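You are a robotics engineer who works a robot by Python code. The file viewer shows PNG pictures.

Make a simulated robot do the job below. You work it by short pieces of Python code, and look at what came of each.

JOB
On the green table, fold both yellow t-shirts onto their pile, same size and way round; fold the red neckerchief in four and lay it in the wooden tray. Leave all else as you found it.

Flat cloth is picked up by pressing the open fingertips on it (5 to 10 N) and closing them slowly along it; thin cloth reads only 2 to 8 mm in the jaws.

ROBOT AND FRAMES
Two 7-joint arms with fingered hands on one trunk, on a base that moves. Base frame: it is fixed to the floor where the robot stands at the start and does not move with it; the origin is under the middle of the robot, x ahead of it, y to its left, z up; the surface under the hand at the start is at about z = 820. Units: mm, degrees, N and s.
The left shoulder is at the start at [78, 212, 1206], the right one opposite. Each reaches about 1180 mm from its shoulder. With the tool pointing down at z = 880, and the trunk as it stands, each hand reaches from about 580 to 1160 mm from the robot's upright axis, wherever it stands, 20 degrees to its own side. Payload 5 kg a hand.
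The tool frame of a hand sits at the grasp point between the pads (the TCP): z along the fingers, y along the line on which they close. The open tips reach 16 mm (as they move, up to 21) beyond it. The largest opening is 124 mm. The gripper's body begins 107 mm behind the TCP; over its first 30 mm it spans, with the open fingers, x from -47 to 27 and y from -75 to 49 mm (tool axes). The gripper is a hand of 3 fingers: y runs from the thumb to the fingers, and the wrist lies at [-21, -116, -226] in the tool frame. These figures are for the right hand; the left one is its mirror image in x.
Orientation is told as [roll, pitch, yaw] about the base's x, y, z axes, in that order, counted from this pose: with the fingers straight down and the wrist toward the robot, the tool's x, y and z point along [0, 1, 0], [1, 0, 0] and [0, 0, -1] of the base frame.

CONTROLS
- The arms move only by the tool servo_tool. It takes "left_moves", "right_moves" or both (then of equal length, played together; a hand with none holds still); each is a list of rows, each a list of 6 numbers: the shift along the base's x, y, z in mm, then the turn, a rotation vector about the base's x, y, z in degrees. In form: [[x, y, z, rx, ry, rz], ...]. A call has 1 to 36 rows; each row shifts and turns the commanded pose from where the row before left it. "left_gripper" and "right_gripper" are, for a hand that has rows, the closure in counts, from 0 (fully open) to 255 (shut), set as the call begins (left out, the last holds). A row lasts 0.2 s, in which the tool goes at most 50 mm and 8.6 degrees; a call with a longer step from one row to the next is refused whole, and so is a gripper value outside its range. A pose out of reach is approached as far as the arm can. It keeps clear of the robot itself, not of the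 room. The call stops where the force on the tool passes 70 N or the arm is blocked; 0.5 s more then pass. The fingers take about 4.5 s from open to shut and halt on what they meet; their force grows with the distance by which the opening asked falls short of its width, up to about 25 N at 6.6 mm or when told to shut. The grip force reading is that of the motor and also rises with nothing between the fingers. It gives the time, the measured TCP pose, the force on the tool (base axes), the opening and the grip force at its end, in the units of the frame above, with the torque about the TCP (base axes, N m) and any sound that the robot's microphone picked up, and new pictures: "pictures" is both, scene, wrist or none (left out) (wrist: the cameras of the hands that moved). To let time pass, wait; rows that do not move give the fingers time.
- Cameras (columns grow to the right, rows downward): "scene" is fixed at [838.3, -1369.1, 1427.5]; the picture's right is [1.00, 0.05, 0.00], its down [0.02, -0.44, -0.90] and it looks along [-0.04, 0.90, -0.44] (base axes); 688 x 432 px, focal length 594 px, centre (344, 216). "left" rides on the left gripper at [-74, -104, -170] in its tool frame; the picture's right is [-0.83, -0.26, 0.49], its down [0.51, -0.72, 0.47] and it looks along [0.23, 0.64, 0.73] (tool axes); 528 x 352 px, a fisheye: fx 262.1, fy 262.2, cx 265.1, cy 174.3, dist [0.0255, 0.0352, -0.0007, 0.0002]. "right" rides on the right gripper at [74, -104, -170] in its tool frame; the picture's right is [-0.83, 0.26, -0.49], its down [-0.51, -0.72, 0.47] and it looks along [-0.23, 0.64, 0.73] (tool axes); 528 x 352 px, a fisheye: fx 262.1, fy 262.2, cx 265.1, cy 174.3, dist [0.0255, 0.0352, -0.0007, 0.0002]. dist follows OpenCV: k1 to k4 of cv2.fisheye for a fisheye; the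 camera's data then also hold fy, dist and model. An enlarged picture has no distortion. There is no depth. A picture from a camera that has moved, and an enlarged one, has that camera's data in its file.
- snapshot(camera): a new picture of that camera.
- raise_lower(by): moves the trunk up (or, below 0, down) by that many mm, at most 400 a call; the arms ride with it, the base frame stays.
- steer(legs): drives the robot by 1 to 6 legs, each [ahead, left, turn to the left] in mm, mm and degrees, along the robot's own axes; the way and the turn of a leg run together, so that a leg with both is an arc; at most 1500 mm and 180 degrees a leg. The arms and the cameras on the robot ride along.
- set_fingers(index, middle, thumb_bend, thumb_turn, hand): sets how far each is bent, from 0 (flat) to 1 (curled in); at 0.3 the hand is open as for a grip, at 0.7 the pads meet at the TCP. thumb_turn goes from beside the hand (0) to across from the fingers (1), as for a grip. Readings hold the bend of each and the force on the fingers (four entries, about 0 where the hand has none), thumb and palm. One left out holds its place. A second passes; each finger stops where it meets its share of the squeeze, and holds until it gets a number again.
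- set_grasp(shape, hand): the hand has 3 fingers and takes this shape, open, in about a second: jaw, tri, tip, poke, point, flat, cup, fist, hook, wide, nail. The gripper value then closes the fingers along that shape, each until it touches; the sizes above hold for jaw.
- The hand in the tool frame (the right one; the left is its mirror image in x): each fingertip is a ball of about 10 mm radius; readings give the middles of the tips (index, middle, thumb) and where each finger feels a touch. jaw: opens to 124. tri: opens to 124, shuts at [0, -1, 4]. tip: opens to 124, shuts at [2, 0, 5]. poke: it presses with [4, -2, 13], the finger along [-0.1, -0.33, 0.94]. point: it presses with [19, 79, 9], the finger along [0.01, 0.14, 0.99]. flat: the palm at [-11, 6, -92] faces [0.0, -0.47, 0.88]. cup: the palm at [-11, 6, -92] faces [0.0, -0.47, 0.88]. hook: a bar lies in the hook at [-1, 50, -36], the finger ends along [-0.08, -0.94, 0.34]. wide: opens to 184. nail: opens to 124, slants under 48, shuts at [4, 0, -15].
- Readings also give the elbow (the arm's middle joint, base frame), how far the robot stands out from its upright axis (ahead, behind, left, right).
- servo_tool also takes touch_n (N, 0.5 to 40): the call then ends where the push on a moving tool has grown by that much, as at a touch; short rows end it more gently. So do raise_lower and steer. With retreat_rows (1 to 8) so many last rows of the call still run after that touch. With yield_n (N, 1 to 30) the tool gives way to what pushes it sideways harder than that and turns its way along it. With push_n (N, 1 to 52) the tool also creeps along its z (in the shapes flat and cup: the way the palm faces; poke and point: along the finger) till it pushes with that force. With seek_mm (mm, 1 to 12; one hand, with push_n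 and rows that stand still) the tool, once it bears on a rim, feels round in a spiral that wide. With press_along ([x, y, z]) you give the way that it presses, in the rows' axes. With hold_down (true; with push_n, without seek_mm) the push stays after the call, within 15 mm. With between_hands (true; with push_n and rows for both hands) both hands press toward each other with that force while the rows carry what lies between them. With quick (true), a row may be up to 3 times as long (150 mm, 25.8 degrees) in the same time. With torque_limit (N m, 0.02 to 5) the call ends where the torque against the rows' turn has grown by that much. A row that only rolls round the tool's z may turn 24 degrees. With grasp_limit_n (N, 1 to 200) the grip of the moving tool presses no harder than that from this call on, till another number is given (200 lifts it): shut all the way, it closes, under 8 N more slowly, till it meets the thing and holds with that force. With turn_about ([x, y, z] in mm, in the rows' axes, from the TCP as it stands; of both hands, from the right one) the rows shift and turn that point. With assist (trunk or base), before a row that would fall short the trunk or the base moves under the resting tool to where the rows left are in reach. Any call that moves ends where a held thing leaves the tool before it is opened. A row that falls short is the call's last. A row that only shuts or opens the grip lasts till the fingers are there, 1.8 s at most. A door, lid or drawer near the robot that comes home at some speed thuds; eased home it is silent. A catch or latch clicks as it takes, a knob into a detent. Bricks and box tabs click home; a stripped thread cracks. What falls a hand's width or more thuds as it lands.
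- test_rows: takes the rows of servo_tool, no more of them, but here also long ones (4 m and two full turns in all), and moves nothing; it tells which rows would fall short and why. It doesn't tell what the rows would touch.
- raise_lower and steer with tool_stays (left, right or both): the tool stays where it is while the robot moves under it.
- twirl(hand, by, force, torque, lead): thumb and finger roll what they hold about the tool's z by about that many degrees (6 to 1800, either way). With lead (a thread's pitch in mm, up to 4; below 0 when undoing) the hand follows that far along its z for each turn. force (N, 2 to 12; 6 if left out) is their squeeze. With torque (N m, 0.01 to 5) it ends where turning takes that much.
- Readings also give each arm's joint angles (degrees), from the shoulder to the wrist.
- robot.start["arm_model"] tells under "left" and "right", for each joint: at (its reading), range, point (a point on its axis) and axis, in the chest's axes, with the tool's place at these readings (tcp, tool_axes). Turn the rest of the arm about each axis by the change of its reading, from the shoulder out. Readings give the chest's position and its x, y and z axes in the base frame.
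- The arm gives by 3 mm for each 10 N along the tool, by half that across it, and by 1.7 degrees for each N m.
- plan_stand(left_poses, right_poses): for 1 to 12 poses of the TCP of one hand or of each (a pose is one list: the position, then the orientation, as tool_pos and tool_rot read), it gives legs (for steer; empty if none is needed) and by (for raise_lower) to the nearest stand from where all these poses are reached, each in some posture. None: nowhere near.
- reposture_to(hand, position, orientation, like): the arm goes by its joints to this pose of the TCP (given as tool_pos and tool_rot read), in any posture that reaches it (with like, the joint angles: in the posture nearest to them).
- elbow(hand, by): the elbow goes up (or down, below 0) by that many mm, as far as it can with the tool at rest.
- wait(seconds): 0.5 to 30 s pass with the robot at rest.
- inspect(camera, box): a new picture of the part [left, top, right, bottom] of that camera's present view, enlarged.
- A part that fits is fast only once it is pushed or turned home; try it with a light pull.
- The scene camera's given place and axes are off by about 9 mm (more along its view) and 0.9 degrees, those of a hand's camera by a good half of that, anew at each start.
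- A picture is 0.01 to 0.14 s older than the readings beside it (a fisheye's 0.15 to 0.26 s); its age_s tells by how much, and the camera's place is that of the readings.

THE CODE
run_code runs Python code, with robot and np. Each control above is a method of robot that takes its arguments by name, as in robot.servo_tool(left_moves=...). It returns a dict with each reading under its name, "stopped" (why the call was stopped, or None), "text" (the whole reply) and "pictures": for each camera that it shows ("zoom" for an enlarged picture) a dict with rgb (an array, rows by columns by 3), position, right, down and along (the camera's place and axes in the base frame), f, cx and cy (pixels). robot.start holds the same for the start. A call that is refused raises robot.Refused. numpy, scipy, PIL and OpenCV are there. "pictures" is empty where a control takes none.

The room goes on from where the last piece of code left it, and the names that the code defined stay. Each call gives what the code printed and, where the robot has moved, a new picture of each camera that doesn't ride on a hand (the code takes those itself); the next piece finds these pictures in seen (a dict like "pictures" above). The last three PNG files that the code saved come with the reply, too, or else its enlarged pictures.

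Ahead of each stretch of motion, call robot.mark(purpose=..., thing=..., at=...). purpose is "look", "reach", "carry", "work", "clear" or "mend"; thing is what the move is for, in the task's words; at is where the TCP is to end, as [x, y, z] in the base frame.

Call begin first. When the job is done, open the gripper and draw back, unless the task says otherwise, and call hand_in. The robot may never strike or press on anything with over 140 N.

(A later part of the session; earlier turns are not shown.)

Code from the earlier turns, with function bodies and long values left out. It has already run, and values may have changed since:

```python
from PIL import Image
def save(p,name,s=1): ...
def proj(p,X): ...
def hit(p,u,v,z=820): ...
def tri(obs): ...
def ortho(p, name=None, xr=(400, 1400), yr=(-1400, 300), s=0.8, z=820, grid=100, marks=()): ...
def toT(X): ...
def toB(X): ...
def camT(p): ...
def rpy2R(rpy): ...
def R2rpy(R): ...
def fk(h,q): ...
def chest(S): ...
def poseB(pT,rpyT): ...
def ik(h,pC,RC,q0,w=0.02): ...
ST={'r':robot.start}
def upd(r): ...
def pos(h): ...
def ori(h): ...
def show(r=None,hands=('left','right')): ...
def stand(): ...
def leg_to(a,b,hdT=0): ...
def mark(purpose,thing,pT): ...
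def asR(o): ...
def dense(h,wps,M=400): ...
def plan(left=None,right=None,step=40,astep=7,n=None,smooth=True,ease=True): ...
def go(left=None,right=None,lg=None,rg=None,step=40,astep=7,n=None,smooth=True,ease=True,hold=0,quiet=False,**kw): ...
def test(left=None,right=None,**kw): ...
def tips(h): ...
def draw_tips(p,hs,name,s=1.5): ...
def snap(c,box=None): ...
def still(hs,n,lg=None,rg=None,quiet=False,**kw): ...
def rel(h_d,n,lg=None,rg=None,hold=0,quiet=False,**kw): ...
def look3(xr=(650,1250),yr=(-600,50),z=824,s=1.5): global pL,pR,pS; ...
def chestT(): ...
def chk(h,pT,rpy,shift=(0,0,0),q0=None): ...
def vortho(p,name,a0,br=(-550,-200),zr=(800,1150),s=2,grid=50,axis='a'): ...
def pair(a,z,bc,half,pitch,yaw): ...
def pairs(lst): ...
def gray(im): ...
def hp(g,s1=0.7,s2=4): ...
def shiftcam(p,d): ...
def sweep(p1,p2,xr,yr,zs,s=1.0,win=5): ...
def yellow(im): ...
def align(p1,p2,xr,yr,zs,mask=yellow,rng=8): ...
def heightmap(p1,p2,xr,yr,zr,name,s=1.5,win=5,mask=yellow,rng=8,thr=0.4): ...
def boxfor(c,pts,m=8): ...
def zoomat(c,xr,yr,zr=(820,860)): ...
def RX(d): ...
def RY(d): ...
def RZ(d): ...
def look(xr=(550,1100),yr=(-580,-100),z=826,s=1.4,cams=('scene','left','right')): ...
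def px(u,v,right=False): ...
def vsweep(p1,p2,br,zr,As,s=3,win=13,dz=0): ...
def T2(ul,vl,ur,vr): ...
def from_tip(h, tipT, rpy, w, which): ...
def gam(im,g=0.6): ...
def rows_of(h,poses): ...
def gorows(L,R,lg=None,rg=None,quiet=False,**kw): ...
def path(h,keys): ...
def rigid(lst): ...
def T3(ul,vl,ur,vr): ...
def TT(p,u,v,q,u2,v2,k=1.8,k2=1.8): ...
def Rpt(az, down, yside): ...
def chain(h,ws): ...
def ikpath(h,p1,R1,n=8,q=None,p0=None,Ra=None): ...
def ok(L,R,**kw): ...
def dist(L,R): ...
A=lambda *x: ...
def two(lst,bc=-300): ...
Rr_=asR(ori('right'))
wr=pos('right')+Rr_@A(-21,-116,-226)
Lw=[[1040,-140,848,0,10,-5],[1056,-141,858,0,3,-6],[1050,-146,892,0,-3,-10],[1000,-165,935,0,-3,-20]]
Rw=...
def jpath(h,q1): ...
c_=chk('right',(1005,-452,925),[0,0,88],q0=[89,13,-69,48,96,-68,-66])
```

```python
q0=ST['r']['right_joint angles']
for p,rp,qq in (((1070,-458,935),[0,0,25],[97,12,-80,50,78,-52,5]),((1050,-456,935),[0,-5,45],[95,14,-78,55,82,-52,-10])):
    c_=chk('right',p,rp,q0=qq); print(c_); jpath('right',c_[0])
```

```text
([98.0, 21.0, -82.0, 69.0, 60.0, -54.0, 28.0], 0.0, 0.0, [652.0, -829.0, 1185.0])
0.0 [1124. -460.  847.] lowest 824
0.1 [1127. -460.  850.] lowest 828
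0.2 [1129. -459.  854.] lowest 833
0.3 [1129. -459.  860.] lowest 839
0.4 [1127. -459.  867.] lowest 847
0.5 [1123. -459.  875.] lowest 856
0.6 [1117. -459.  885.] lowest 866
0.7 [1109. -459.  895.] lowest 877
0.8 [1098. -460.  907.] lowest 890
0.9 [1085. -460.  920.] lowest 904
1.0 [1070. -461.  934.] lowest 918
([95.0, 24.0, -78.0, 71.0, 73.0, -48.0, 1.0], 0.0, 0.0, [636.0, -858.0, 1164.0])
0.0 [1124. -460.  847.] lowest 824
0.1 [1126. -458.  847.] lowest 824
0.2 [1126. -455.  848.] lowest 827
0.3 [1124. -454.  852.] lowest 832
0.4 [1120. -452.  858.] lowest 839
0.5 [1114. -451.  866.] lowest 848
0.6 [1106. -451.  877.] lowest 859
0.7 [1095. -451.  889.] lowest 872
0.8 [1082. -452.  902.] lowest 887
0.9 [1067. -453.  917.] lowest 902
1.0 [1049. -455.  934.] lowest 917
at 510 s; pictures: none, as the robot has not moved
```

```python
mark('reach','yellow t-shirt',(1022,-450,895))
pb=poseB((1070,-458,935),[0,0,25])
upd(robot.reposture_to(hand='right',position=pb[:3],orientation=pb[3:],like=[98.,21.,-82.,69.,60.,-54.,28.])); show()
Lw=[[1105,-142,900,0,6,-10],[860,-270,975,0,0,-52],[665,-440,915,0,0,-90]]
Rw=[[1060,-457,932,0,0,35],[1040,-453,915,0,0,65],[1024,-450,893,0,0,90]]
if ok(Lw,Rw):
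    go(Lw,Rw,lg=160,rg=178,step=40)
    P=look((500,1100),(-600,0),823,1.15,('right','left'))
    z1=zoomat('left',(600,770),(-540,-410),(820,850)); save(z1,'a.png',1.6)
    zs=zoomat('scene',(600,770),(-540,-410),(820,850)); save(zs,'b.png',1.6)
```

```text
t 512.5 stopped: None
  left [1126.1 -138.6  847.4] [-0.1 17.1 -5.1] F [-0.  -0.2  0.4] w 33.7 gf 0.1 ff [0.0, 0.1, 0.0, 0.0, 0.0, 0.0] q [ 95.  19. -64.  22.  68. -62.  -5.] el [ 648. -141. 1171.]
  right [1069.6 -458.2  935.1] [-0.1  0.1 24.8] F [ 0.5 -0.2 -0.1] w 33.3 gf 0.0 ff [0.0, 0.1, 0.1, 0.0, 0.0, 0.0] q [ 96.  20. -79.  69.  58. -56.  28.] el [ 651. -829. 1173.]
t 516.6 stopped: None
  left [ 664.9 -440.3  915. ] [  0.2   0.1 -90. ] F [ 0.  -0.1  0.2] w 43.9 gf 0.1 ff [0.1, 0.0, 0.0, 0.0, 0.0, 0.0] q [ 76.  49. -67. 122.  82. -63. -26.] el [ 482.   66. 1099.]
  right [1024.8 -449.7  892.8] [-0.1 -0.4 90.1] F [ 0.4 -0.2  0. ] w 36.4 gf 0.0 ff [0.0, 0.1, 0.0, 0.0, 0.1, 0.0] q [ 92.  14. -69.  48.  99. -70. -64.] el [ 654. -773. 1144.]
at 517 s; pictures: scene, o1.png, a.png, b.png
```

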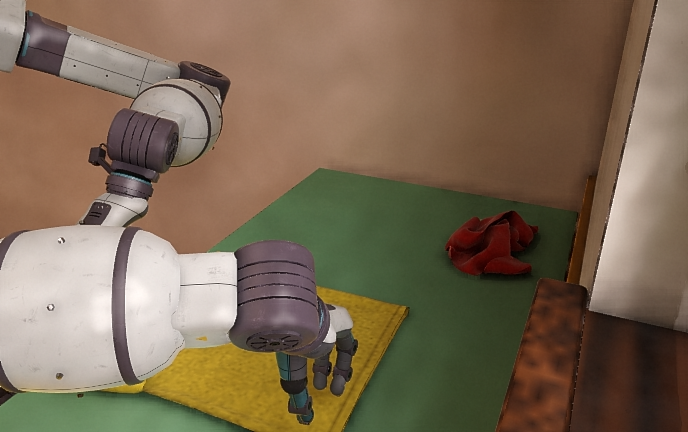

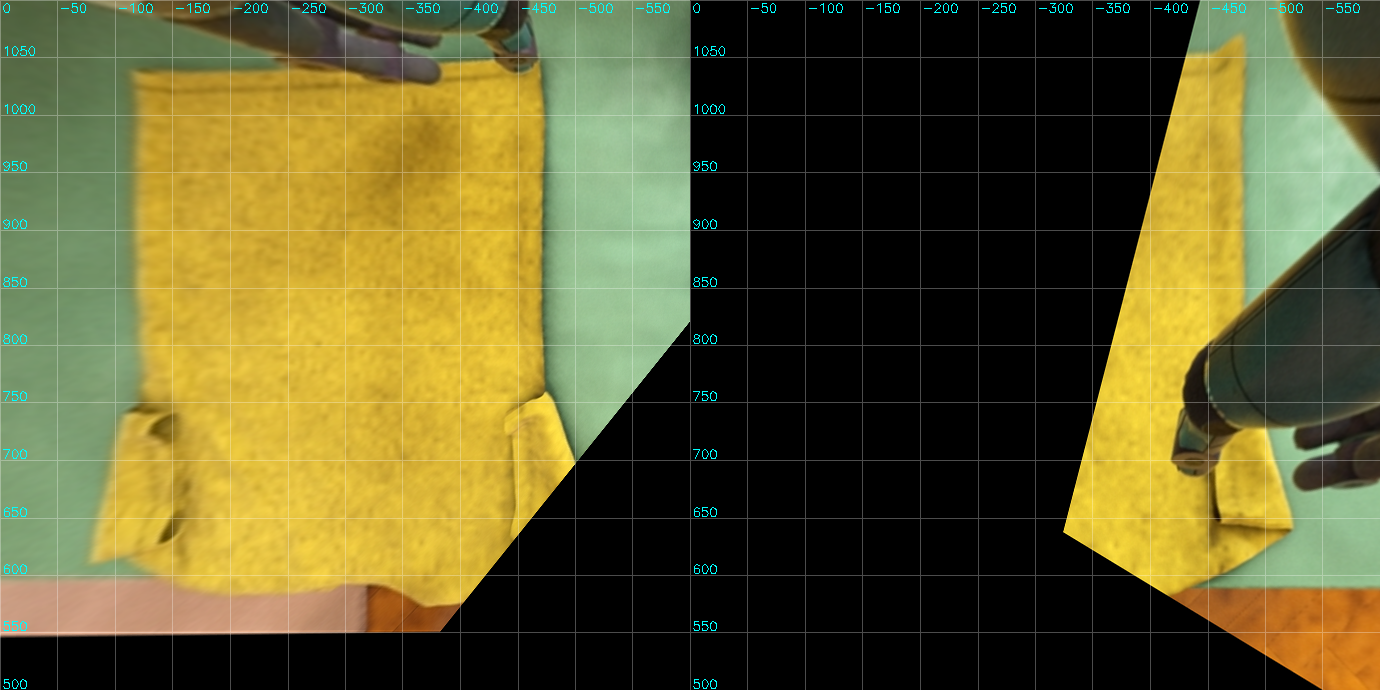

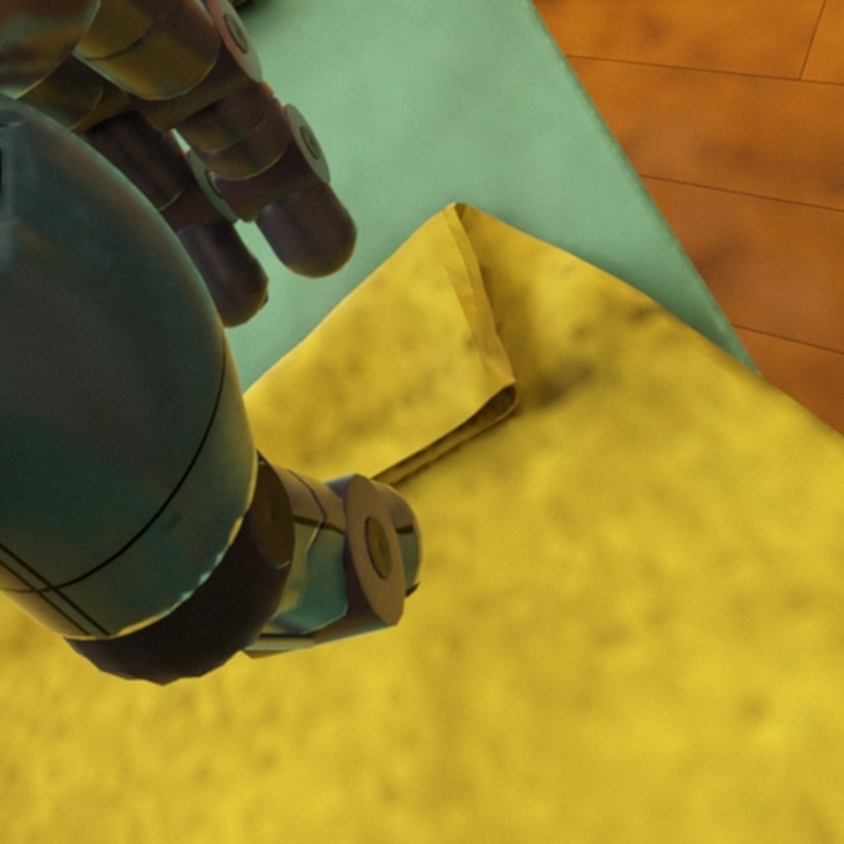

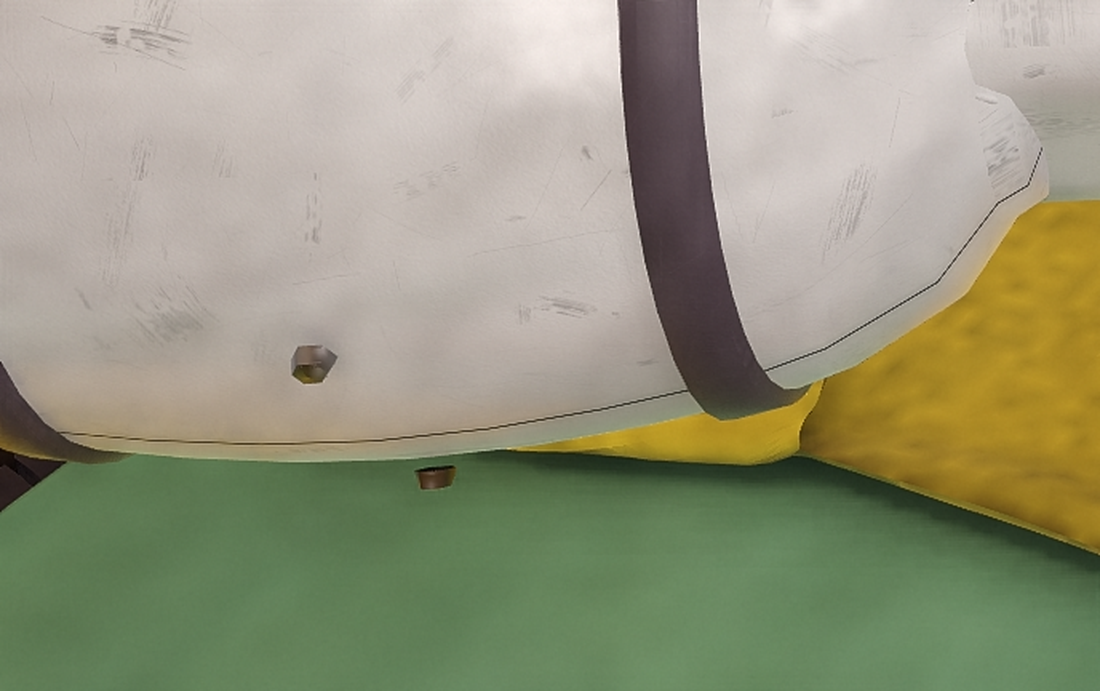

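```python
print(ortho(zoomat('right',(980,1060),(-490,-420),(822,822)),'a.png',(960,1080),(-520,-380),5,823,20) is None)
mark('reach','yellow t-shirt',(668,-471,837))
go([[668,-470,868,0,0,-90],[668,-471,838,0,0,-90]],[[1025,-449,866,0,0,90],[1025,-449,842,0,0,90]],lg=180,rg=188,step=14)
still(['right'],6,push_n=6)
print(tips('left').round(),tips('right').round())
mark('work','yellow t-shirt',(668,-488,837))
rel({'right':[0,15,0]},6,rg=255,hold=3,push_n=6,grasp_limit_n=16)
rel({'left':[0,-16,0]},6,lg=255,hold=3,grasp_limit_n=16)
z1=zoomat('left',(620,730),(-530,-440),(820,850)); z2=zoomat('right',(980,1060),(-480,-400),(820,850))
Image.fromarray(np.hstack([z1['rgb'],z2['rgb']])).resize((1400,700),Image.BICUBIC).save('b.png')
```

```text
False
t 518.6 stopped: None
  left [ 667.6 -471.1  837.7] [ -0.5  -0.1 -89.9] F [ 0.  -0.1  0.6] w 36.0 gf 0.1 ff [0.0, 0.1, 0.1, 0.1, 0.0, 0.1] q [ 72.  44. -71. 117.  77. -59. -28.] el [ 487.   38. 1061.]
  right [1024.6 -448.5  841.8] [ 0.2  0.3 90. ] F [ 0.3  0.  -0.5] w 31.3 gf 0.0 ff [0.0, 0.0, 0.0, 0.0, 0.0, 0.0] q [ 90.  11. -69.  43.  97. -69. -68.] el [ 651. -753. 1123.]
t 520.1 stopped: None
  right [1024.6 -448.3  832.3] [ 0.1  0.1 90. ] F [ 1.  -0.3  5. ] w 31.5 gf 0.2 ff [0.0, 0.0, 0.0, 0.0, 0.0, 0.0] q [ 89.  11. -69.  42.  97. -68. -69.] el [ 649. -750. 1119.]
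[[ 659. -499.  833.]
 [ 682. -499.  832.]
 [ 667. -442.  835.]] [[1017. -424.  828.]
 [1039. -422.  827.]
 [1025. -476.  829.]]
t 522.2 stopped: None
  right [1024.8 -433.7  832.6] [ 0.1  0.2 90.1] F [-0.1 -0.   6.2] w 0.0 gf 15.6 ff [0.1, 0.1, 0.0, 0.0, 0.3, 0.0] q [ 90.   9. -69.  41.  97. -68. -69.] el [ 651. -737. 1119.]
t 524.6 stopped: None
  left [ 667.8 -486.9  838.9] [ -0.4  -0.1 -89.9] F [0.4 0.8 0.8] w 0.0 gf 16.0 ff [0.0, 0.0, 0.1, 0.0, 0.0, 0.1] q [ 72.  42. -71. 116.  75. -60. -26.] el [ 495.   26. 1056.]
at 527 s; pictures: scene, a.png, b.png
```

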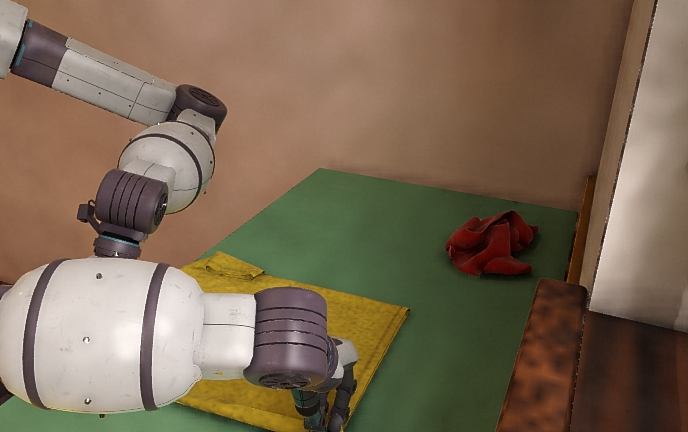

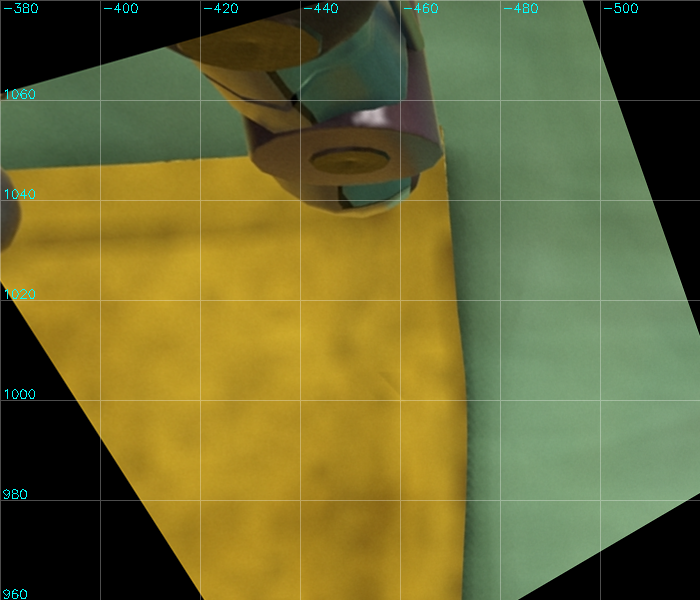

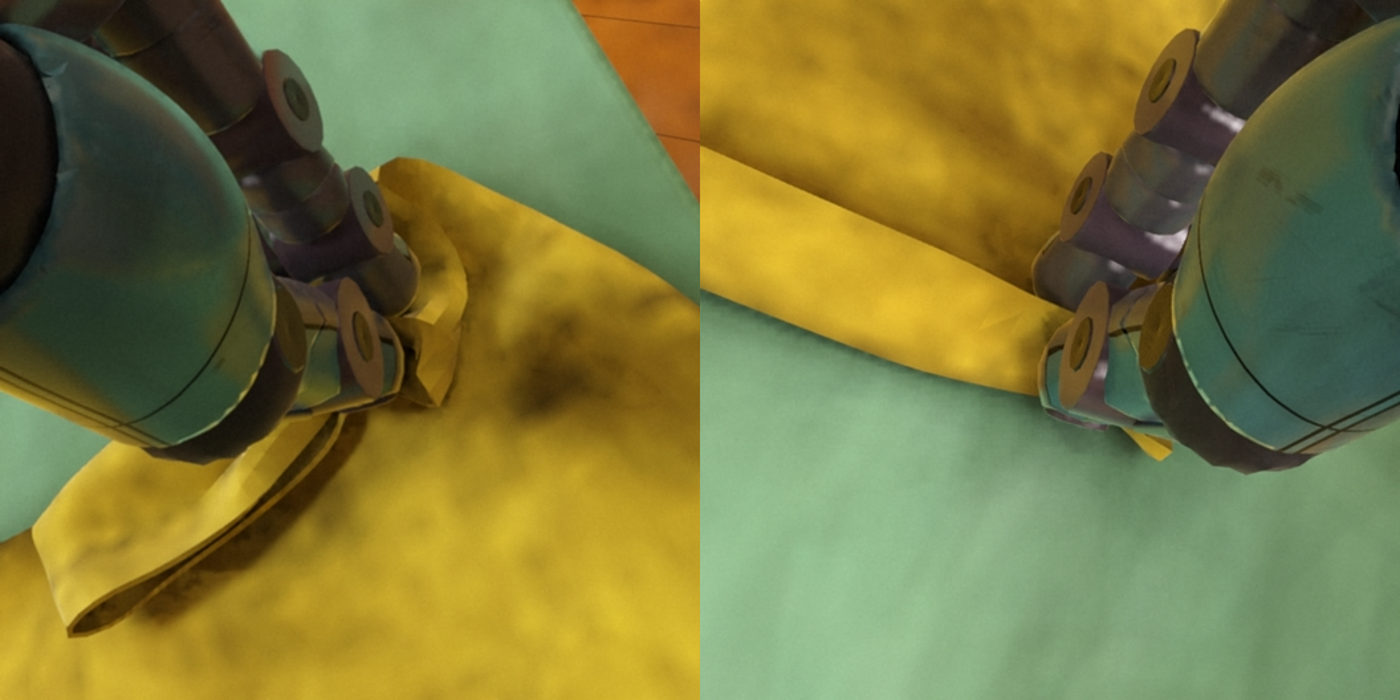

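```python
mark('work','yellow t-shirt',(692,-258,858))
Lw=[[a,b,z,0,0,-90] for a,b,z in ((672,-482,895),(680,-447,942),(686,-395,955),(690,-322,925),(692,-264,866))]
Rw=[[a,b,z,0,0,90] for a,b,z in ((1025,-433,850),(1025,-421,866),(1025,-400,875),(1025,-383,868),(1025,-372,856))]
if ok(Lw,Rw):
    go(Lw,Rw,step=22)
    P=look((500,1100),(-560,-40),826,1.25,('right','left'))
    Image.fromarray(np.hstack([snap('left')['rgb'],snap('right')['rgb']])).resize((1584,528),Image.BICUBIC).save('b.png')
```

```text
t 532.1 stopped: None
  left [ 692.4 -264.4  865.2] [  0.    0.  -89.9] F [-0.3 -0.3  0.3] w 0.0 gf 15.7 ff [0.0, 0.0, 0.0, 0.0, 0.0, 0.0] q [ 68.  64. -62. 114.  97. -61. -53.] el [ 384.  144. 1137.]
  right [1024.3 -372.8  852.4] [ 0.2  0.3 90. ] F [ 0.4 -0.3 -0.3] w 0.0 gf 15.9 ff [0.0, 0.0, 0.0, 0.0, 0.1, 0.0] q [ 91.   4. -68.  38.  94. -68. -66.] el [ 657. -692. 1130.]
at 534 s; pictures: scene, o1.png, b.png
```

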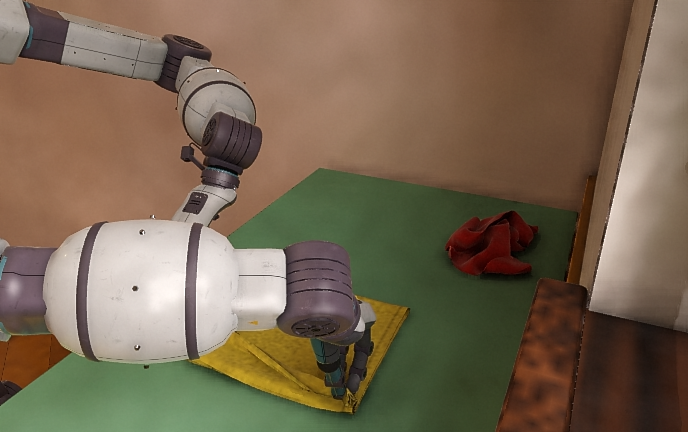

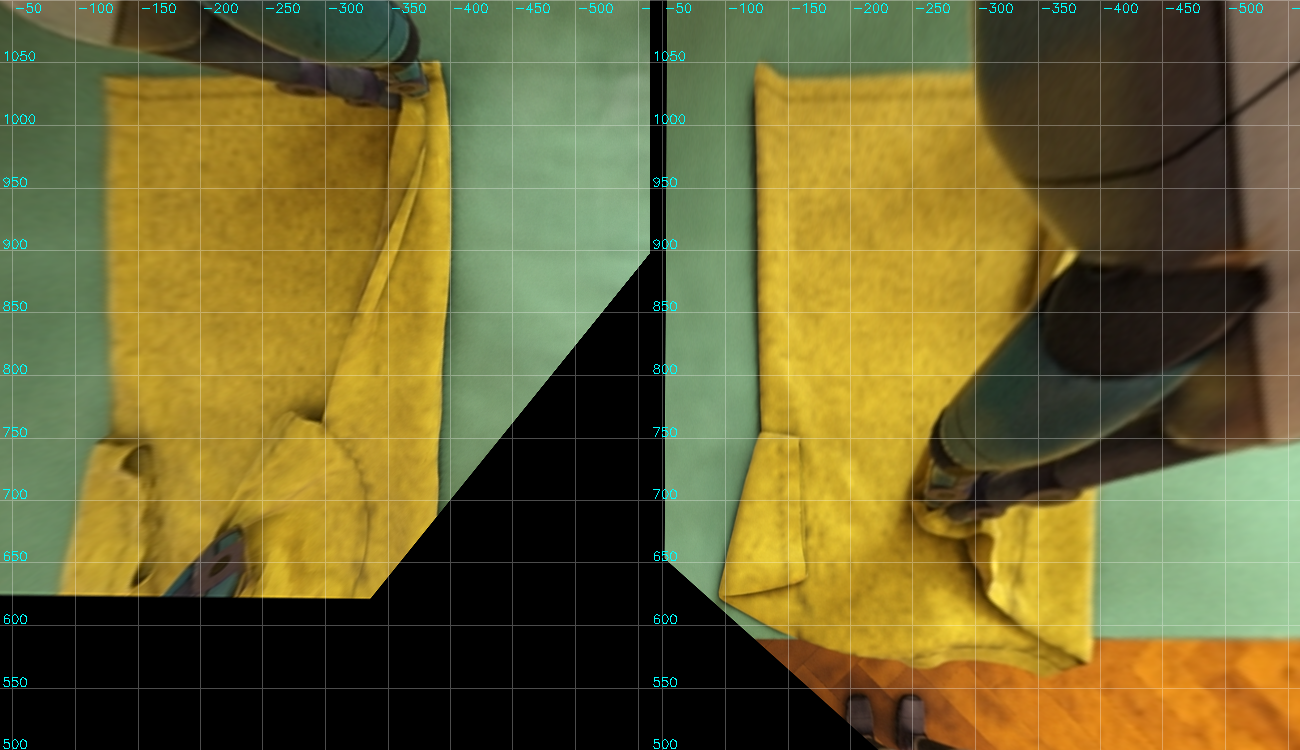

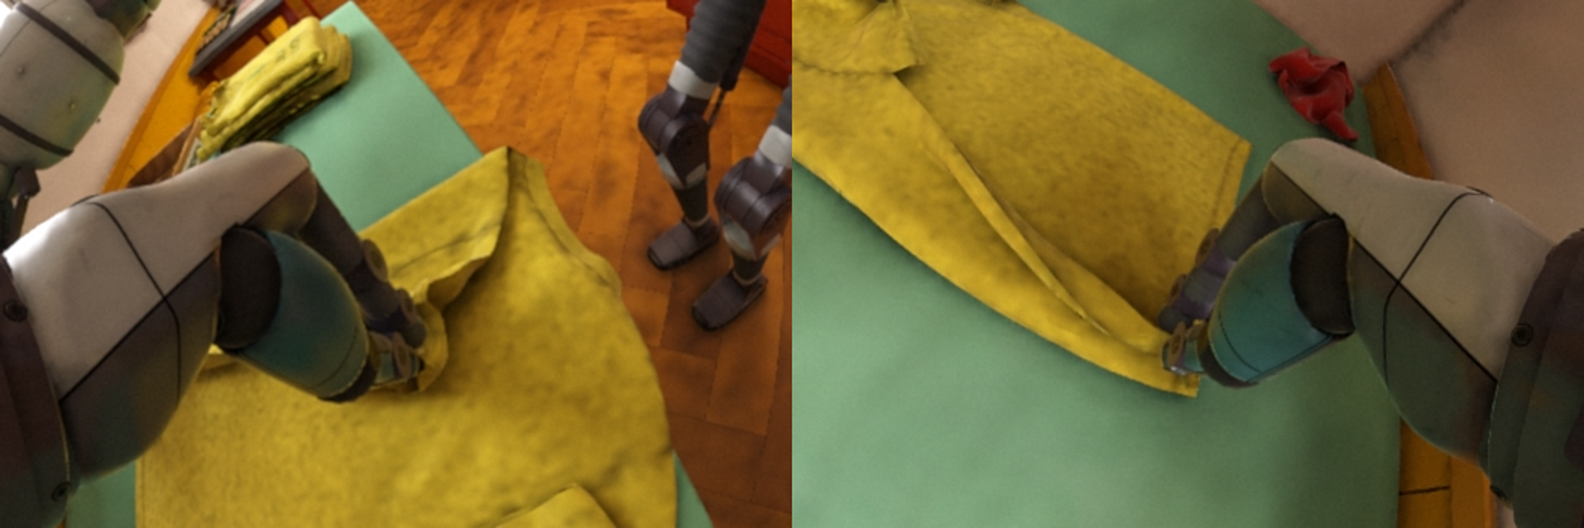

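```python
mark('clear','yellow t-shirt',(688,-170,880))
go([[688,-258,850,0,0,-90]],[[1025,-371,845,0,0,90]],step=8,quiet=True)
rel({'left':[0,12,0],'right':[0,10,0]},5,lg=190,rg=195,quiet=True)
Lw=[[688,-205,846,0,0,-90],[688,-172,849,0,0,-90],[690,-160,885,0,0,-88]]
Rw=[[1026,-325,842,0,0,90],[1026,-292,843,0,0,90],[1024,-282,885,0,0,90]]
if ok(Lw,Rw):
    go(Lw,Rw,step=14)
    P=look((500,1100),(-560,-40),826,1.25,('right','left'))
    Image.fromarray(np.hstack([snap('left')['rgb'],snap('right')['rgb']])).resize((1584,528),Image.BICUBIC).save('b.png')
```

```text
t 538.9 stopped: None
  left [ 690.2 -159.3  884.5] [  0.1   0.  -88. ] F [-0.4 -0.4  0.1] w 31.9 gf 0.0 ff [0.1, 0.0, 0.0, 0.0, 0.1, 0.0] q [ 66.  73. -59. 111. 107. -62. -64.] el [ 330.  177. 1185.]
  right [1023.8 -282.1  885.1] [-0.1  0.1 90.1] F [ 0.6 -0.2 -0.3] w 29.5 gf 0.1 ff [0.0, 0.0, 0.0, 0.0, 0.0, 0.0] q [ 97.  -6. -76.  28. 103. -65. -66.] el [ 662. -611. 1174.]
at 539 s; pictures: scene, o1.png, b.png
```

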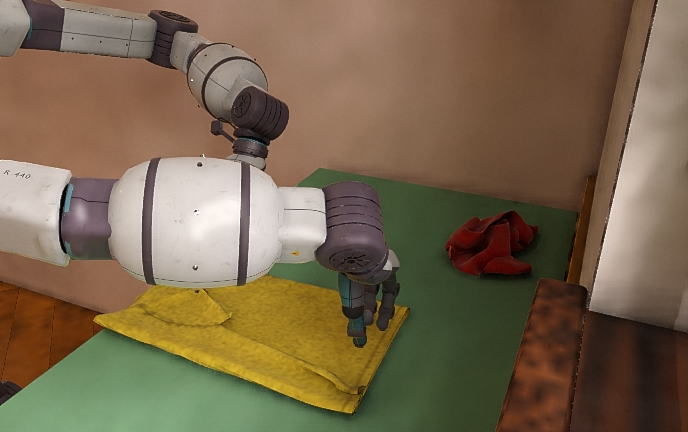

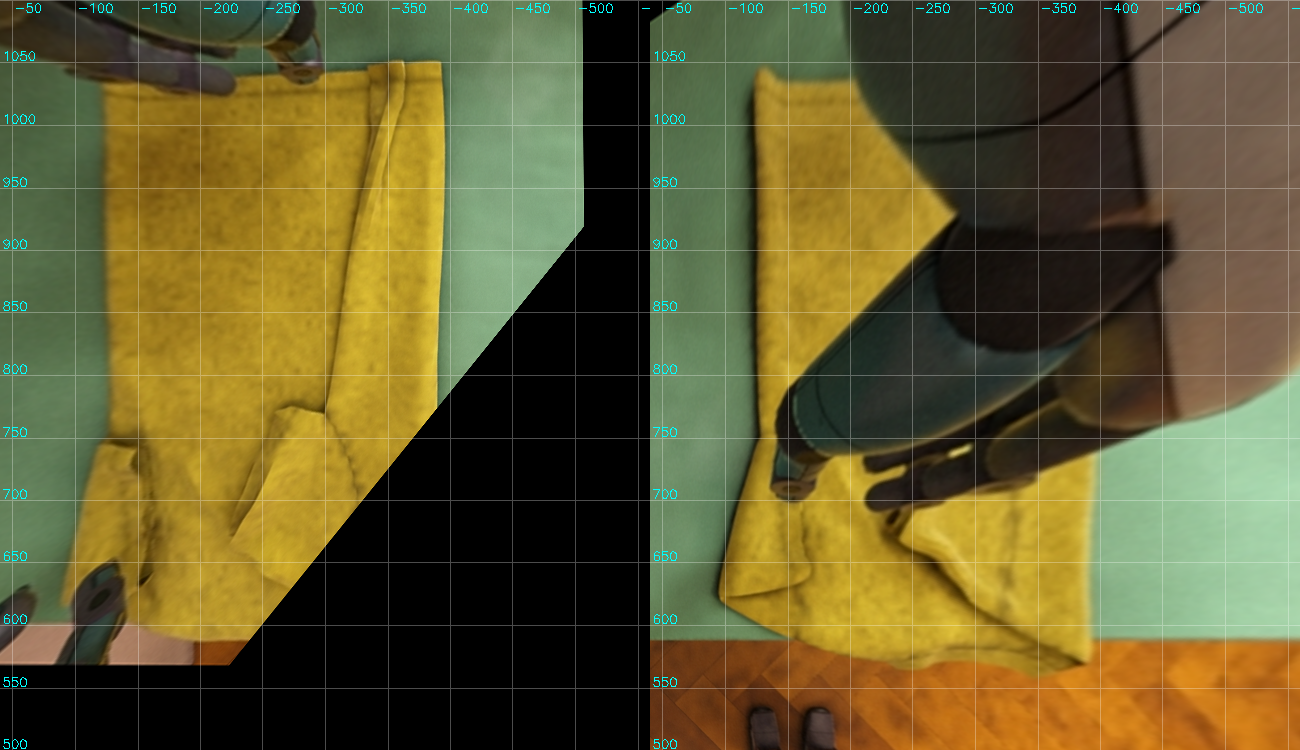

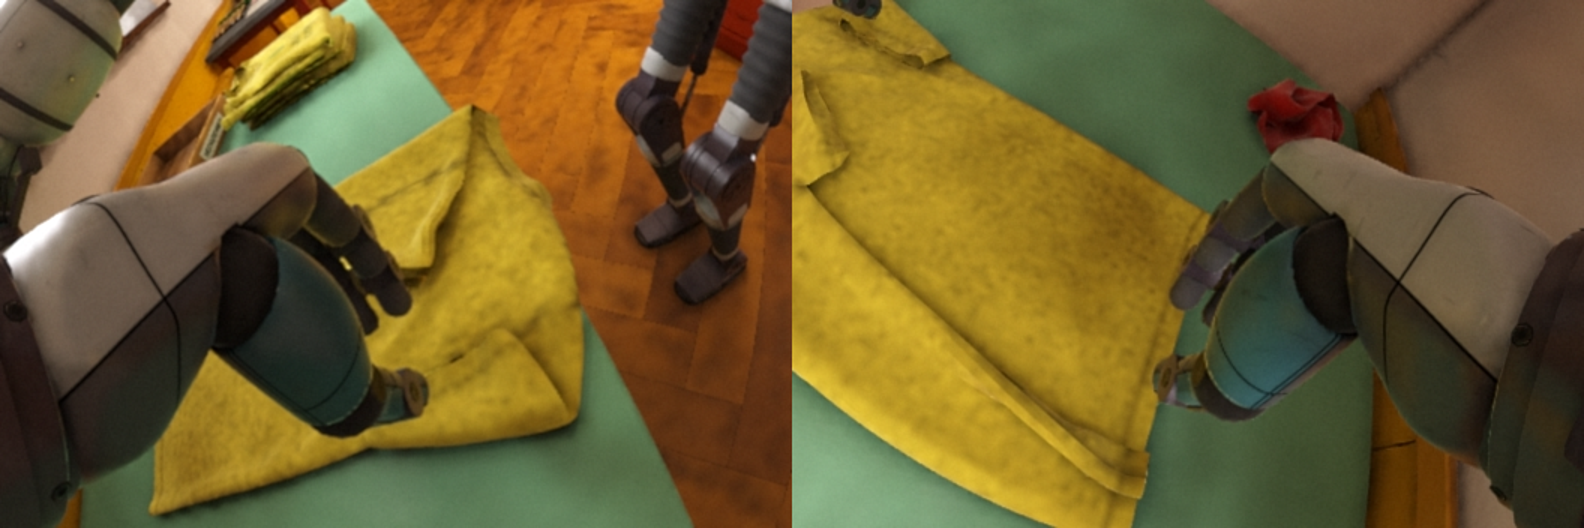

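```python
mark('reach','yellow t-shirt',(1013,-147,834))
Lw=[[760,-110,915,0,0,-88],[900,-105,920,0,0,-88],[1008,-142,885,0,0,-90]]
Rw=[[940,-340,915,0,0,90],[760,-320,925,0,0,90],[664,-165,890,0,0,90]]
if ok(Lw,Rw):
    go(Lw,Rw,lg=188,rg=180,step=35)
    z1=zoomat('left',(960,1060),(-200,-90),(822,830)); z2=zoomat('right',(600,770),(-220,-80),(822,845))
    Image.fromarray(np.hstack([ortho(z1,None,(940,1080),(-220,-80),5,823,20),ortho(z2,None,(600,775),(-230,-55),4,834,20)])).save('a.png')
    P=look((500,1100),(-500,-40),826,1.25,('scene','left'))
```

```text
t 542.7 stopped: None
  left [1007.7 -143.   885.9] [  0.   -0.1 -89.9] F [-0.4 -0.5 -0.3] w 31.9 gf 0.2 ff [0.1, 0.0, 0.1, 0.1, 0.0, 0.0] q [ 89.  35. -61.  44. 103. -85. -88.] el [ 587.  -24. 1148.]
  right [ 663.7 -164.4  890. ] [-0.1  0.1 89.8] F [ 0.4  0.1 -0.1] w 35.3 gf 0.1 ff [0.0, 0.0, 0.1, 0.0, 0.1, 0.0] q [ 95.   8. -93.  98.  71. -50.   2.] el [ 662. -721. 1150.]
at 543 s; pictures: scene, a.png, o1.png
```

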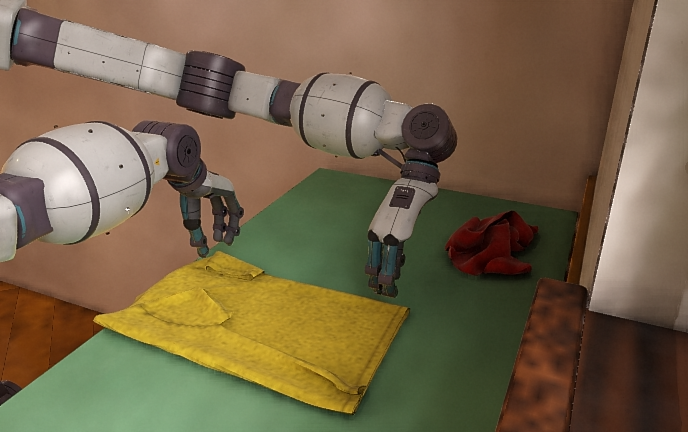

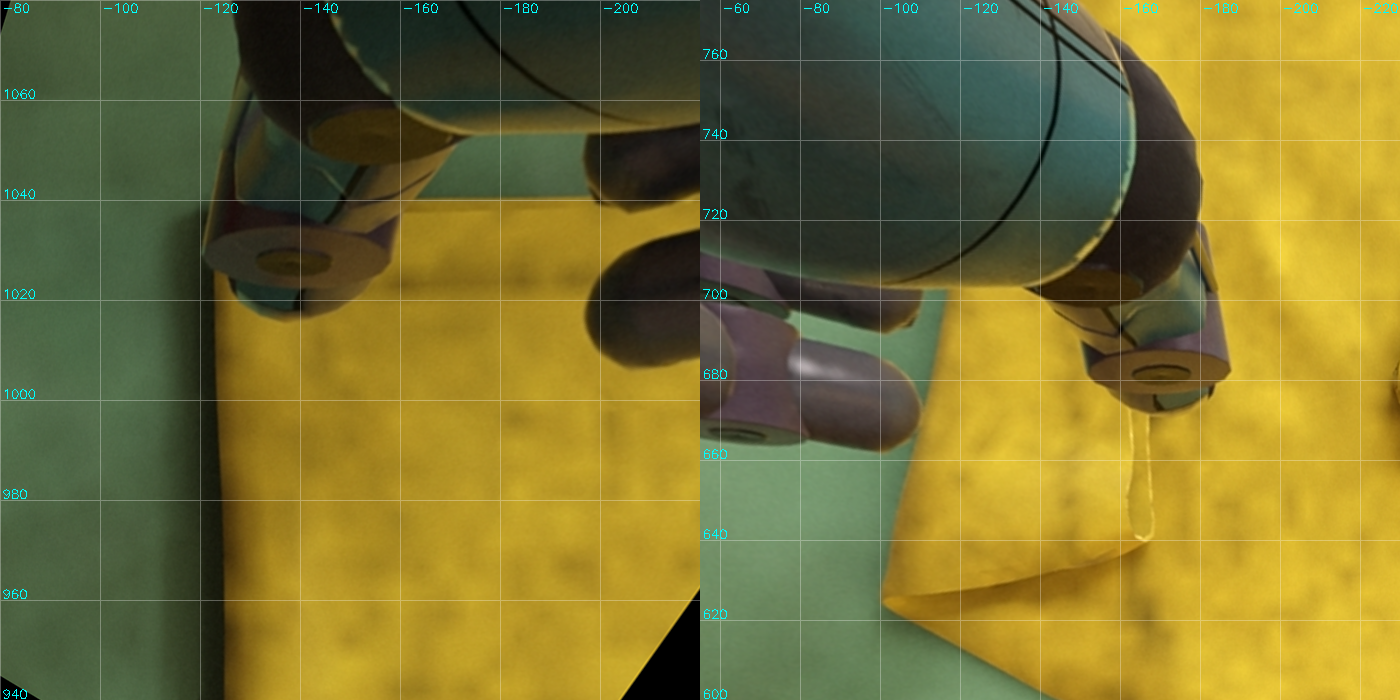

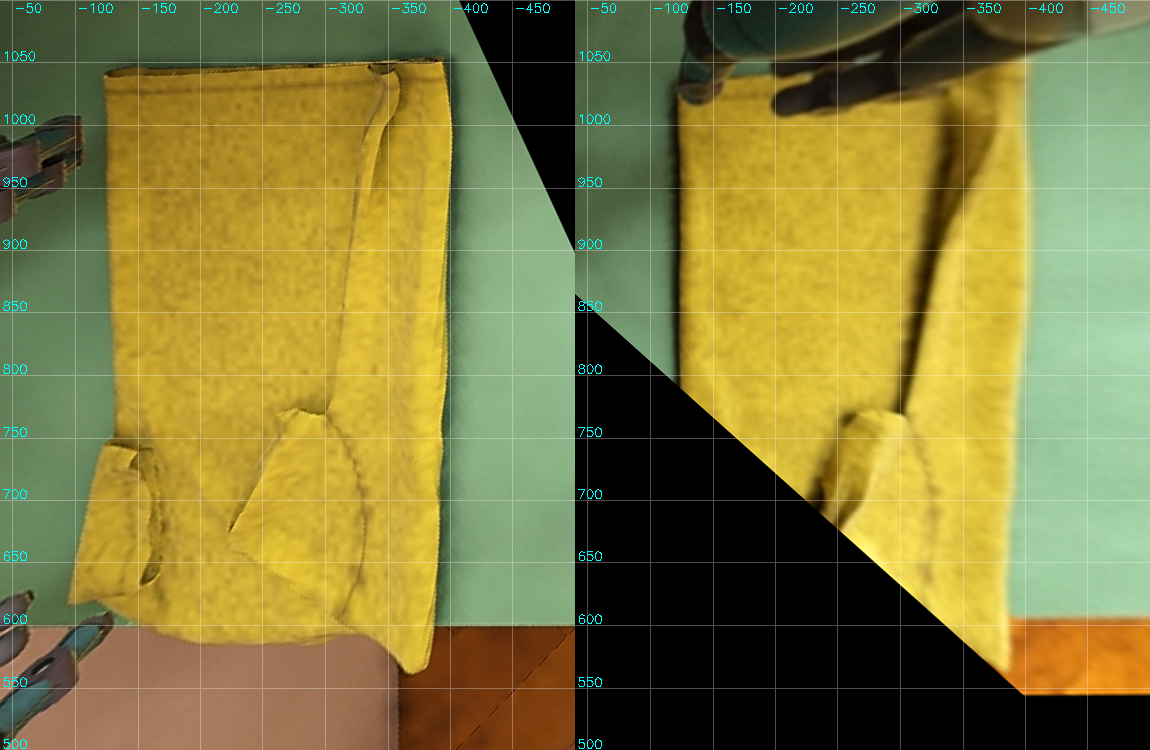

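```python
go([[1015,-148,864,0,0,-90],[1015,-148,841,0,0,-90]],[[660,-154,864,0,0,90],[660,-153,837,0,0,90]],step=14)
still(['left'],6,push_n=6)
print(tips('left').round(),tips('right').round())
mark('work','yellow t-shirt',(680,-334,862))
rel({'left':[0,-15,0]},6,lg=255,hold=3,push_n=6,grasp_limit_n=16)
r=rel({'right':[0,16,0]},6,rg=255,hold=3,grasp_limit_n=16)
z1=zoomat('left',(980,1060),(-200,-110),(820,850)); z2=zoomat('right',(620,730),(-180,-90),(820,850))
Image.fromarray(np.hstack([z1['rgb'],z2['rgb']])).resize((1400,700),Image.BICUBIC).save('b.png')
```

```text
t 544.3 stopped: None
  left [1014.9 -147.6  840. ] [  0.1  -0.1 -89.9] F [-0.4 -0.5  0. ] w 31.9 gf 0.0 ff [0.0, 0.0, 0.0, 0.0, 0.1, 0.0] q [ 88.  31. -60.  37. 102. -83. -93.] el [ 598.  -52. 1133.]
  right [ 660.3 -153.4  837.7] [-0.2  0.  89.8] F [ 0.8 -0.   0.3] w 35.3 gf 0.1 ff [0.0, 0.0, 0.0, 0.1, 0.0, 0.0] q [ 92.   6. -96.  94.  68. -47.   1.] el [ 653. -708. 1121.]
t 545.8 stopped: None
  left [1014.7 -148.2  833.5] [  0.2  -0.4 -89.9] F [0.  0.2 7.5] w 31.9 gf 0.0 ff [0.0, 0.0, 0.0, 0.1, 0.0, 0.0] q [ 88.  30. -60.  35. 102. -83. -94.] el [ 600.  -57. 1131.]
[[1007. -173.  828.]
 [1030. -175.  829.]
 [1014. -120.  830.]] [[ 652. -126.  833.]
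 [ 676. -125.  832.]
 [ 660. -182.  834.]]
t 548.0 stopped: None
  left [1015.3 -163.1  833.5] [  0.1   0.  -89.9] F [-1.5  0.3  4.2] w 0.0 gf 15.3 ff [0.0, 0.1, 0.0, 0.0, 3.0, 0.0] q [ 87.  30. -60.  38. 101. -83. -92.] el [ 599.  -57. 1127.]
t 550.4 stopped: None
  right [ 659.5 -137.4  837.7] [-0.2  0.  89.8] F [ 0.5 -0.4  0.3] w 0.0 gf 15.8 ff [0.0, 0.1, 0.0, 0.0, 0.0, 0.0] q [ 92.   4. -96.  92.  68. -47.   1.] el [ 653. -692. 1119.]
at 551 s; pictures: scene, b.png
```

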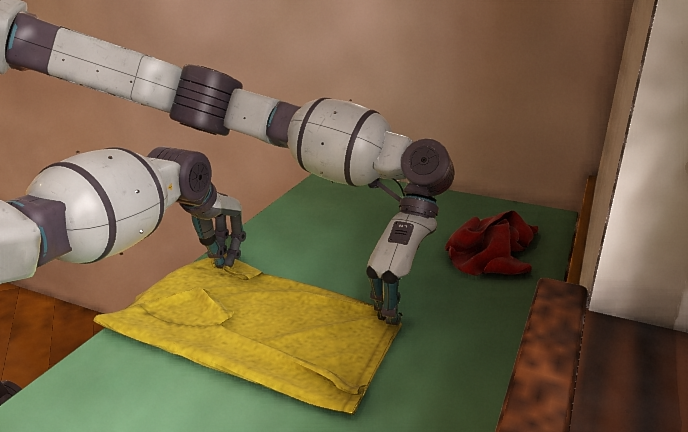

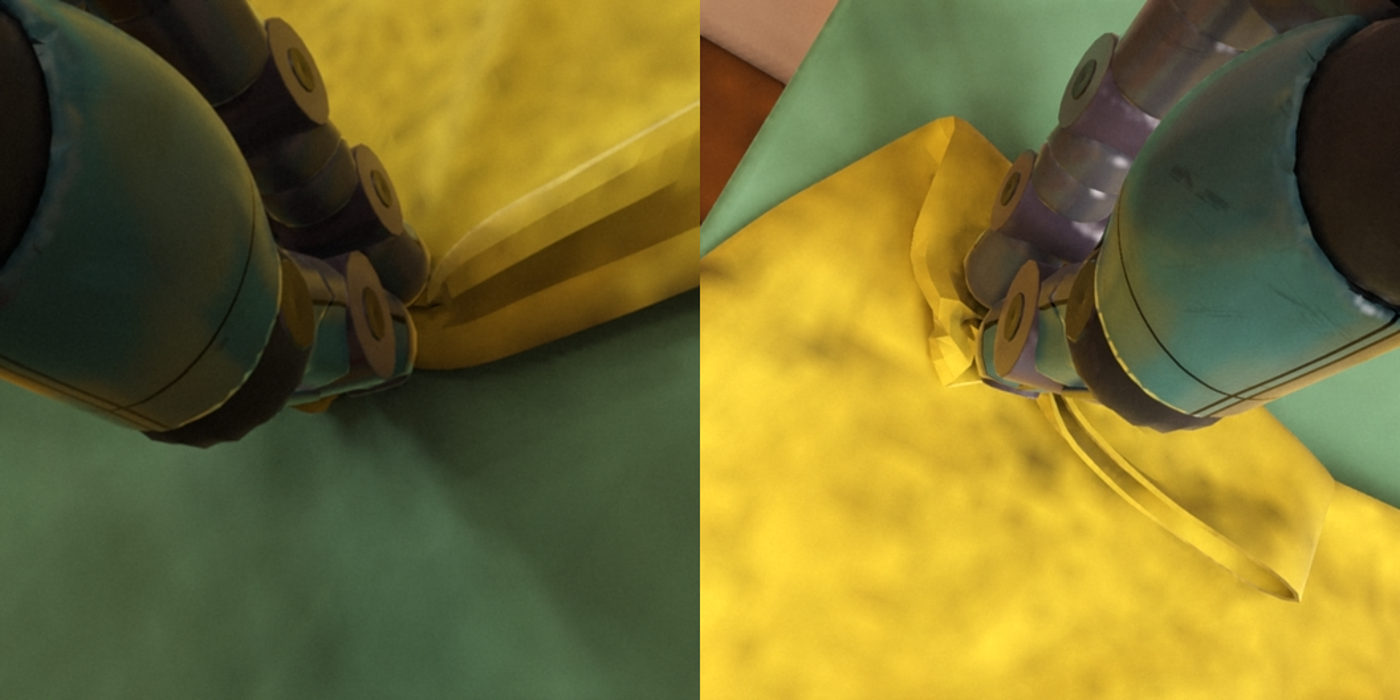

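```python
Rw=[[a,b,z,0,0,90] for a,b,z in ((663,-125,893),(668,-148,940),(673,-195,955),(677,-266,927),(679,-320,870))]
Lw=[[a,b,z,0,0,-90] for a,b,z in ((1015,-164,852),(1015,-176,868),(1015,-197,877),(1015,-214,870),(1015,-225,857))]
if ok(Lw,Rw):
    go(Lw,Rw,step=22)
    P=look((500,1100),(-500,-60),828,1.25,('scene','left','right'))
```

```text
t 554.4 stopped: None
  left [1014.7 -224.2  854.9] [  0.2   0.  -89.8] F [-0.3 -0.2  0.1] w 0.0 gf 15.8 ff [0.0, 0.1, 0.0, 0.1, 0.0, 0.1] q [ 87.  30. -59.  46.  99. -81. -83.] el [ 597.  -58. 1122.]
  right [ 679.4 -320.   869.4] [ 0.5 -0.3 90.4] F [ 0.7  0.2 -0.4] w 0.0 gf 15.3 ff [0.1, 0.1, 0.0, 0.0, 0.0, 0.1] q [ 94.  26. -93. 109.  76. -48.  -8.] el [ 628. -870. 1146.]
at 558 s; pictures: scene, o1.png, o2.png
```

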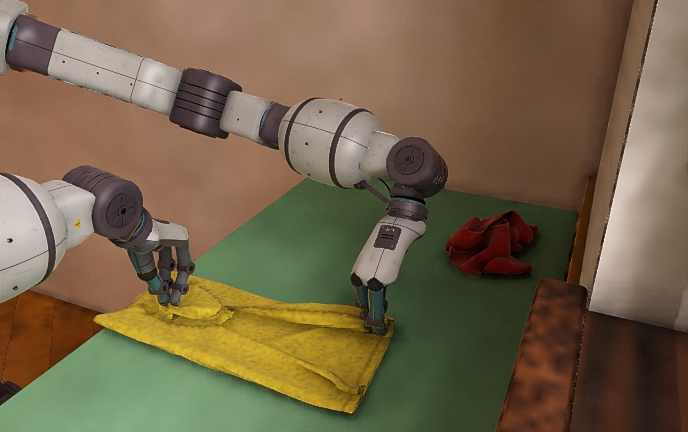

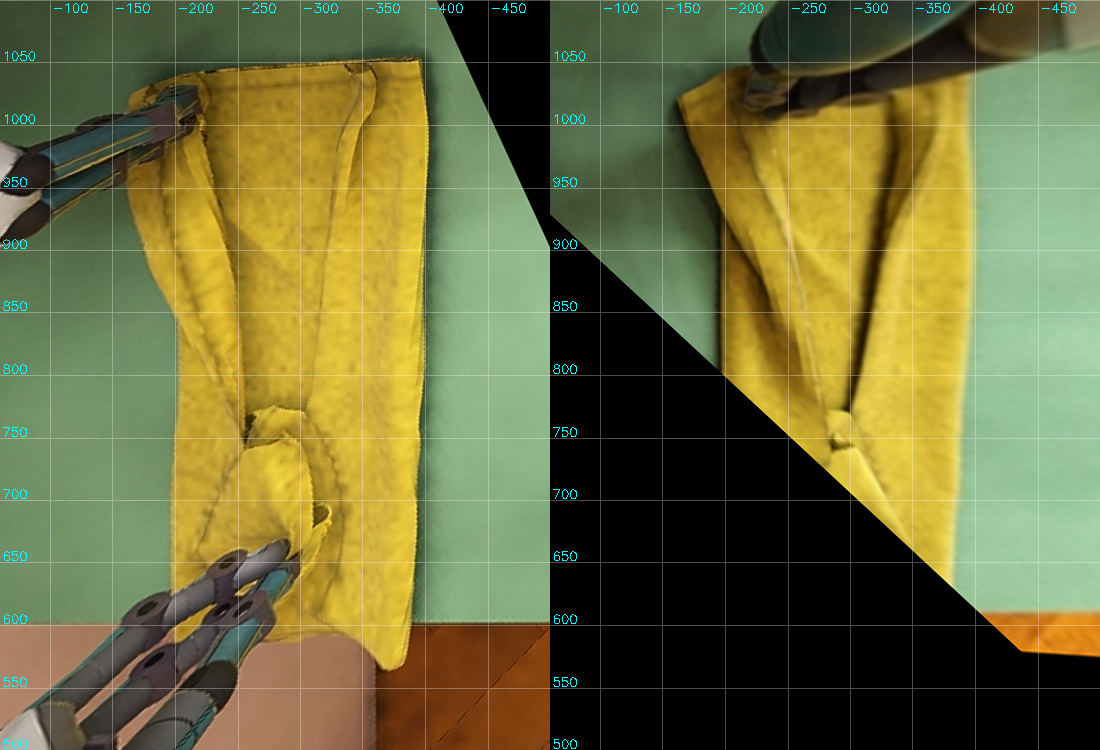

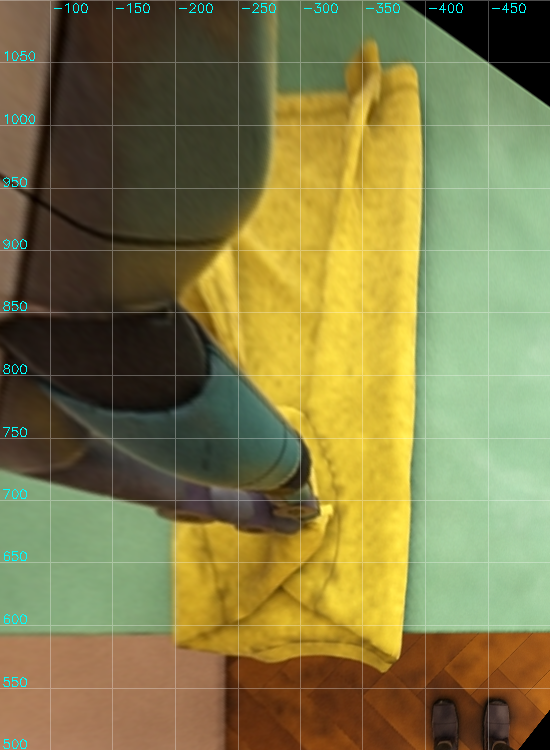

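```python
z1=zoomat('left',(900,1060),(-260,-140),(820,860)); save(z1,'a.png',1.6)
zs=zoomat('scene',(850,1070),(-270,-140),(820,860)); save(zs,'b.png',1.7)
```

```text
at 564 s; pictures: a.png, b.png
```

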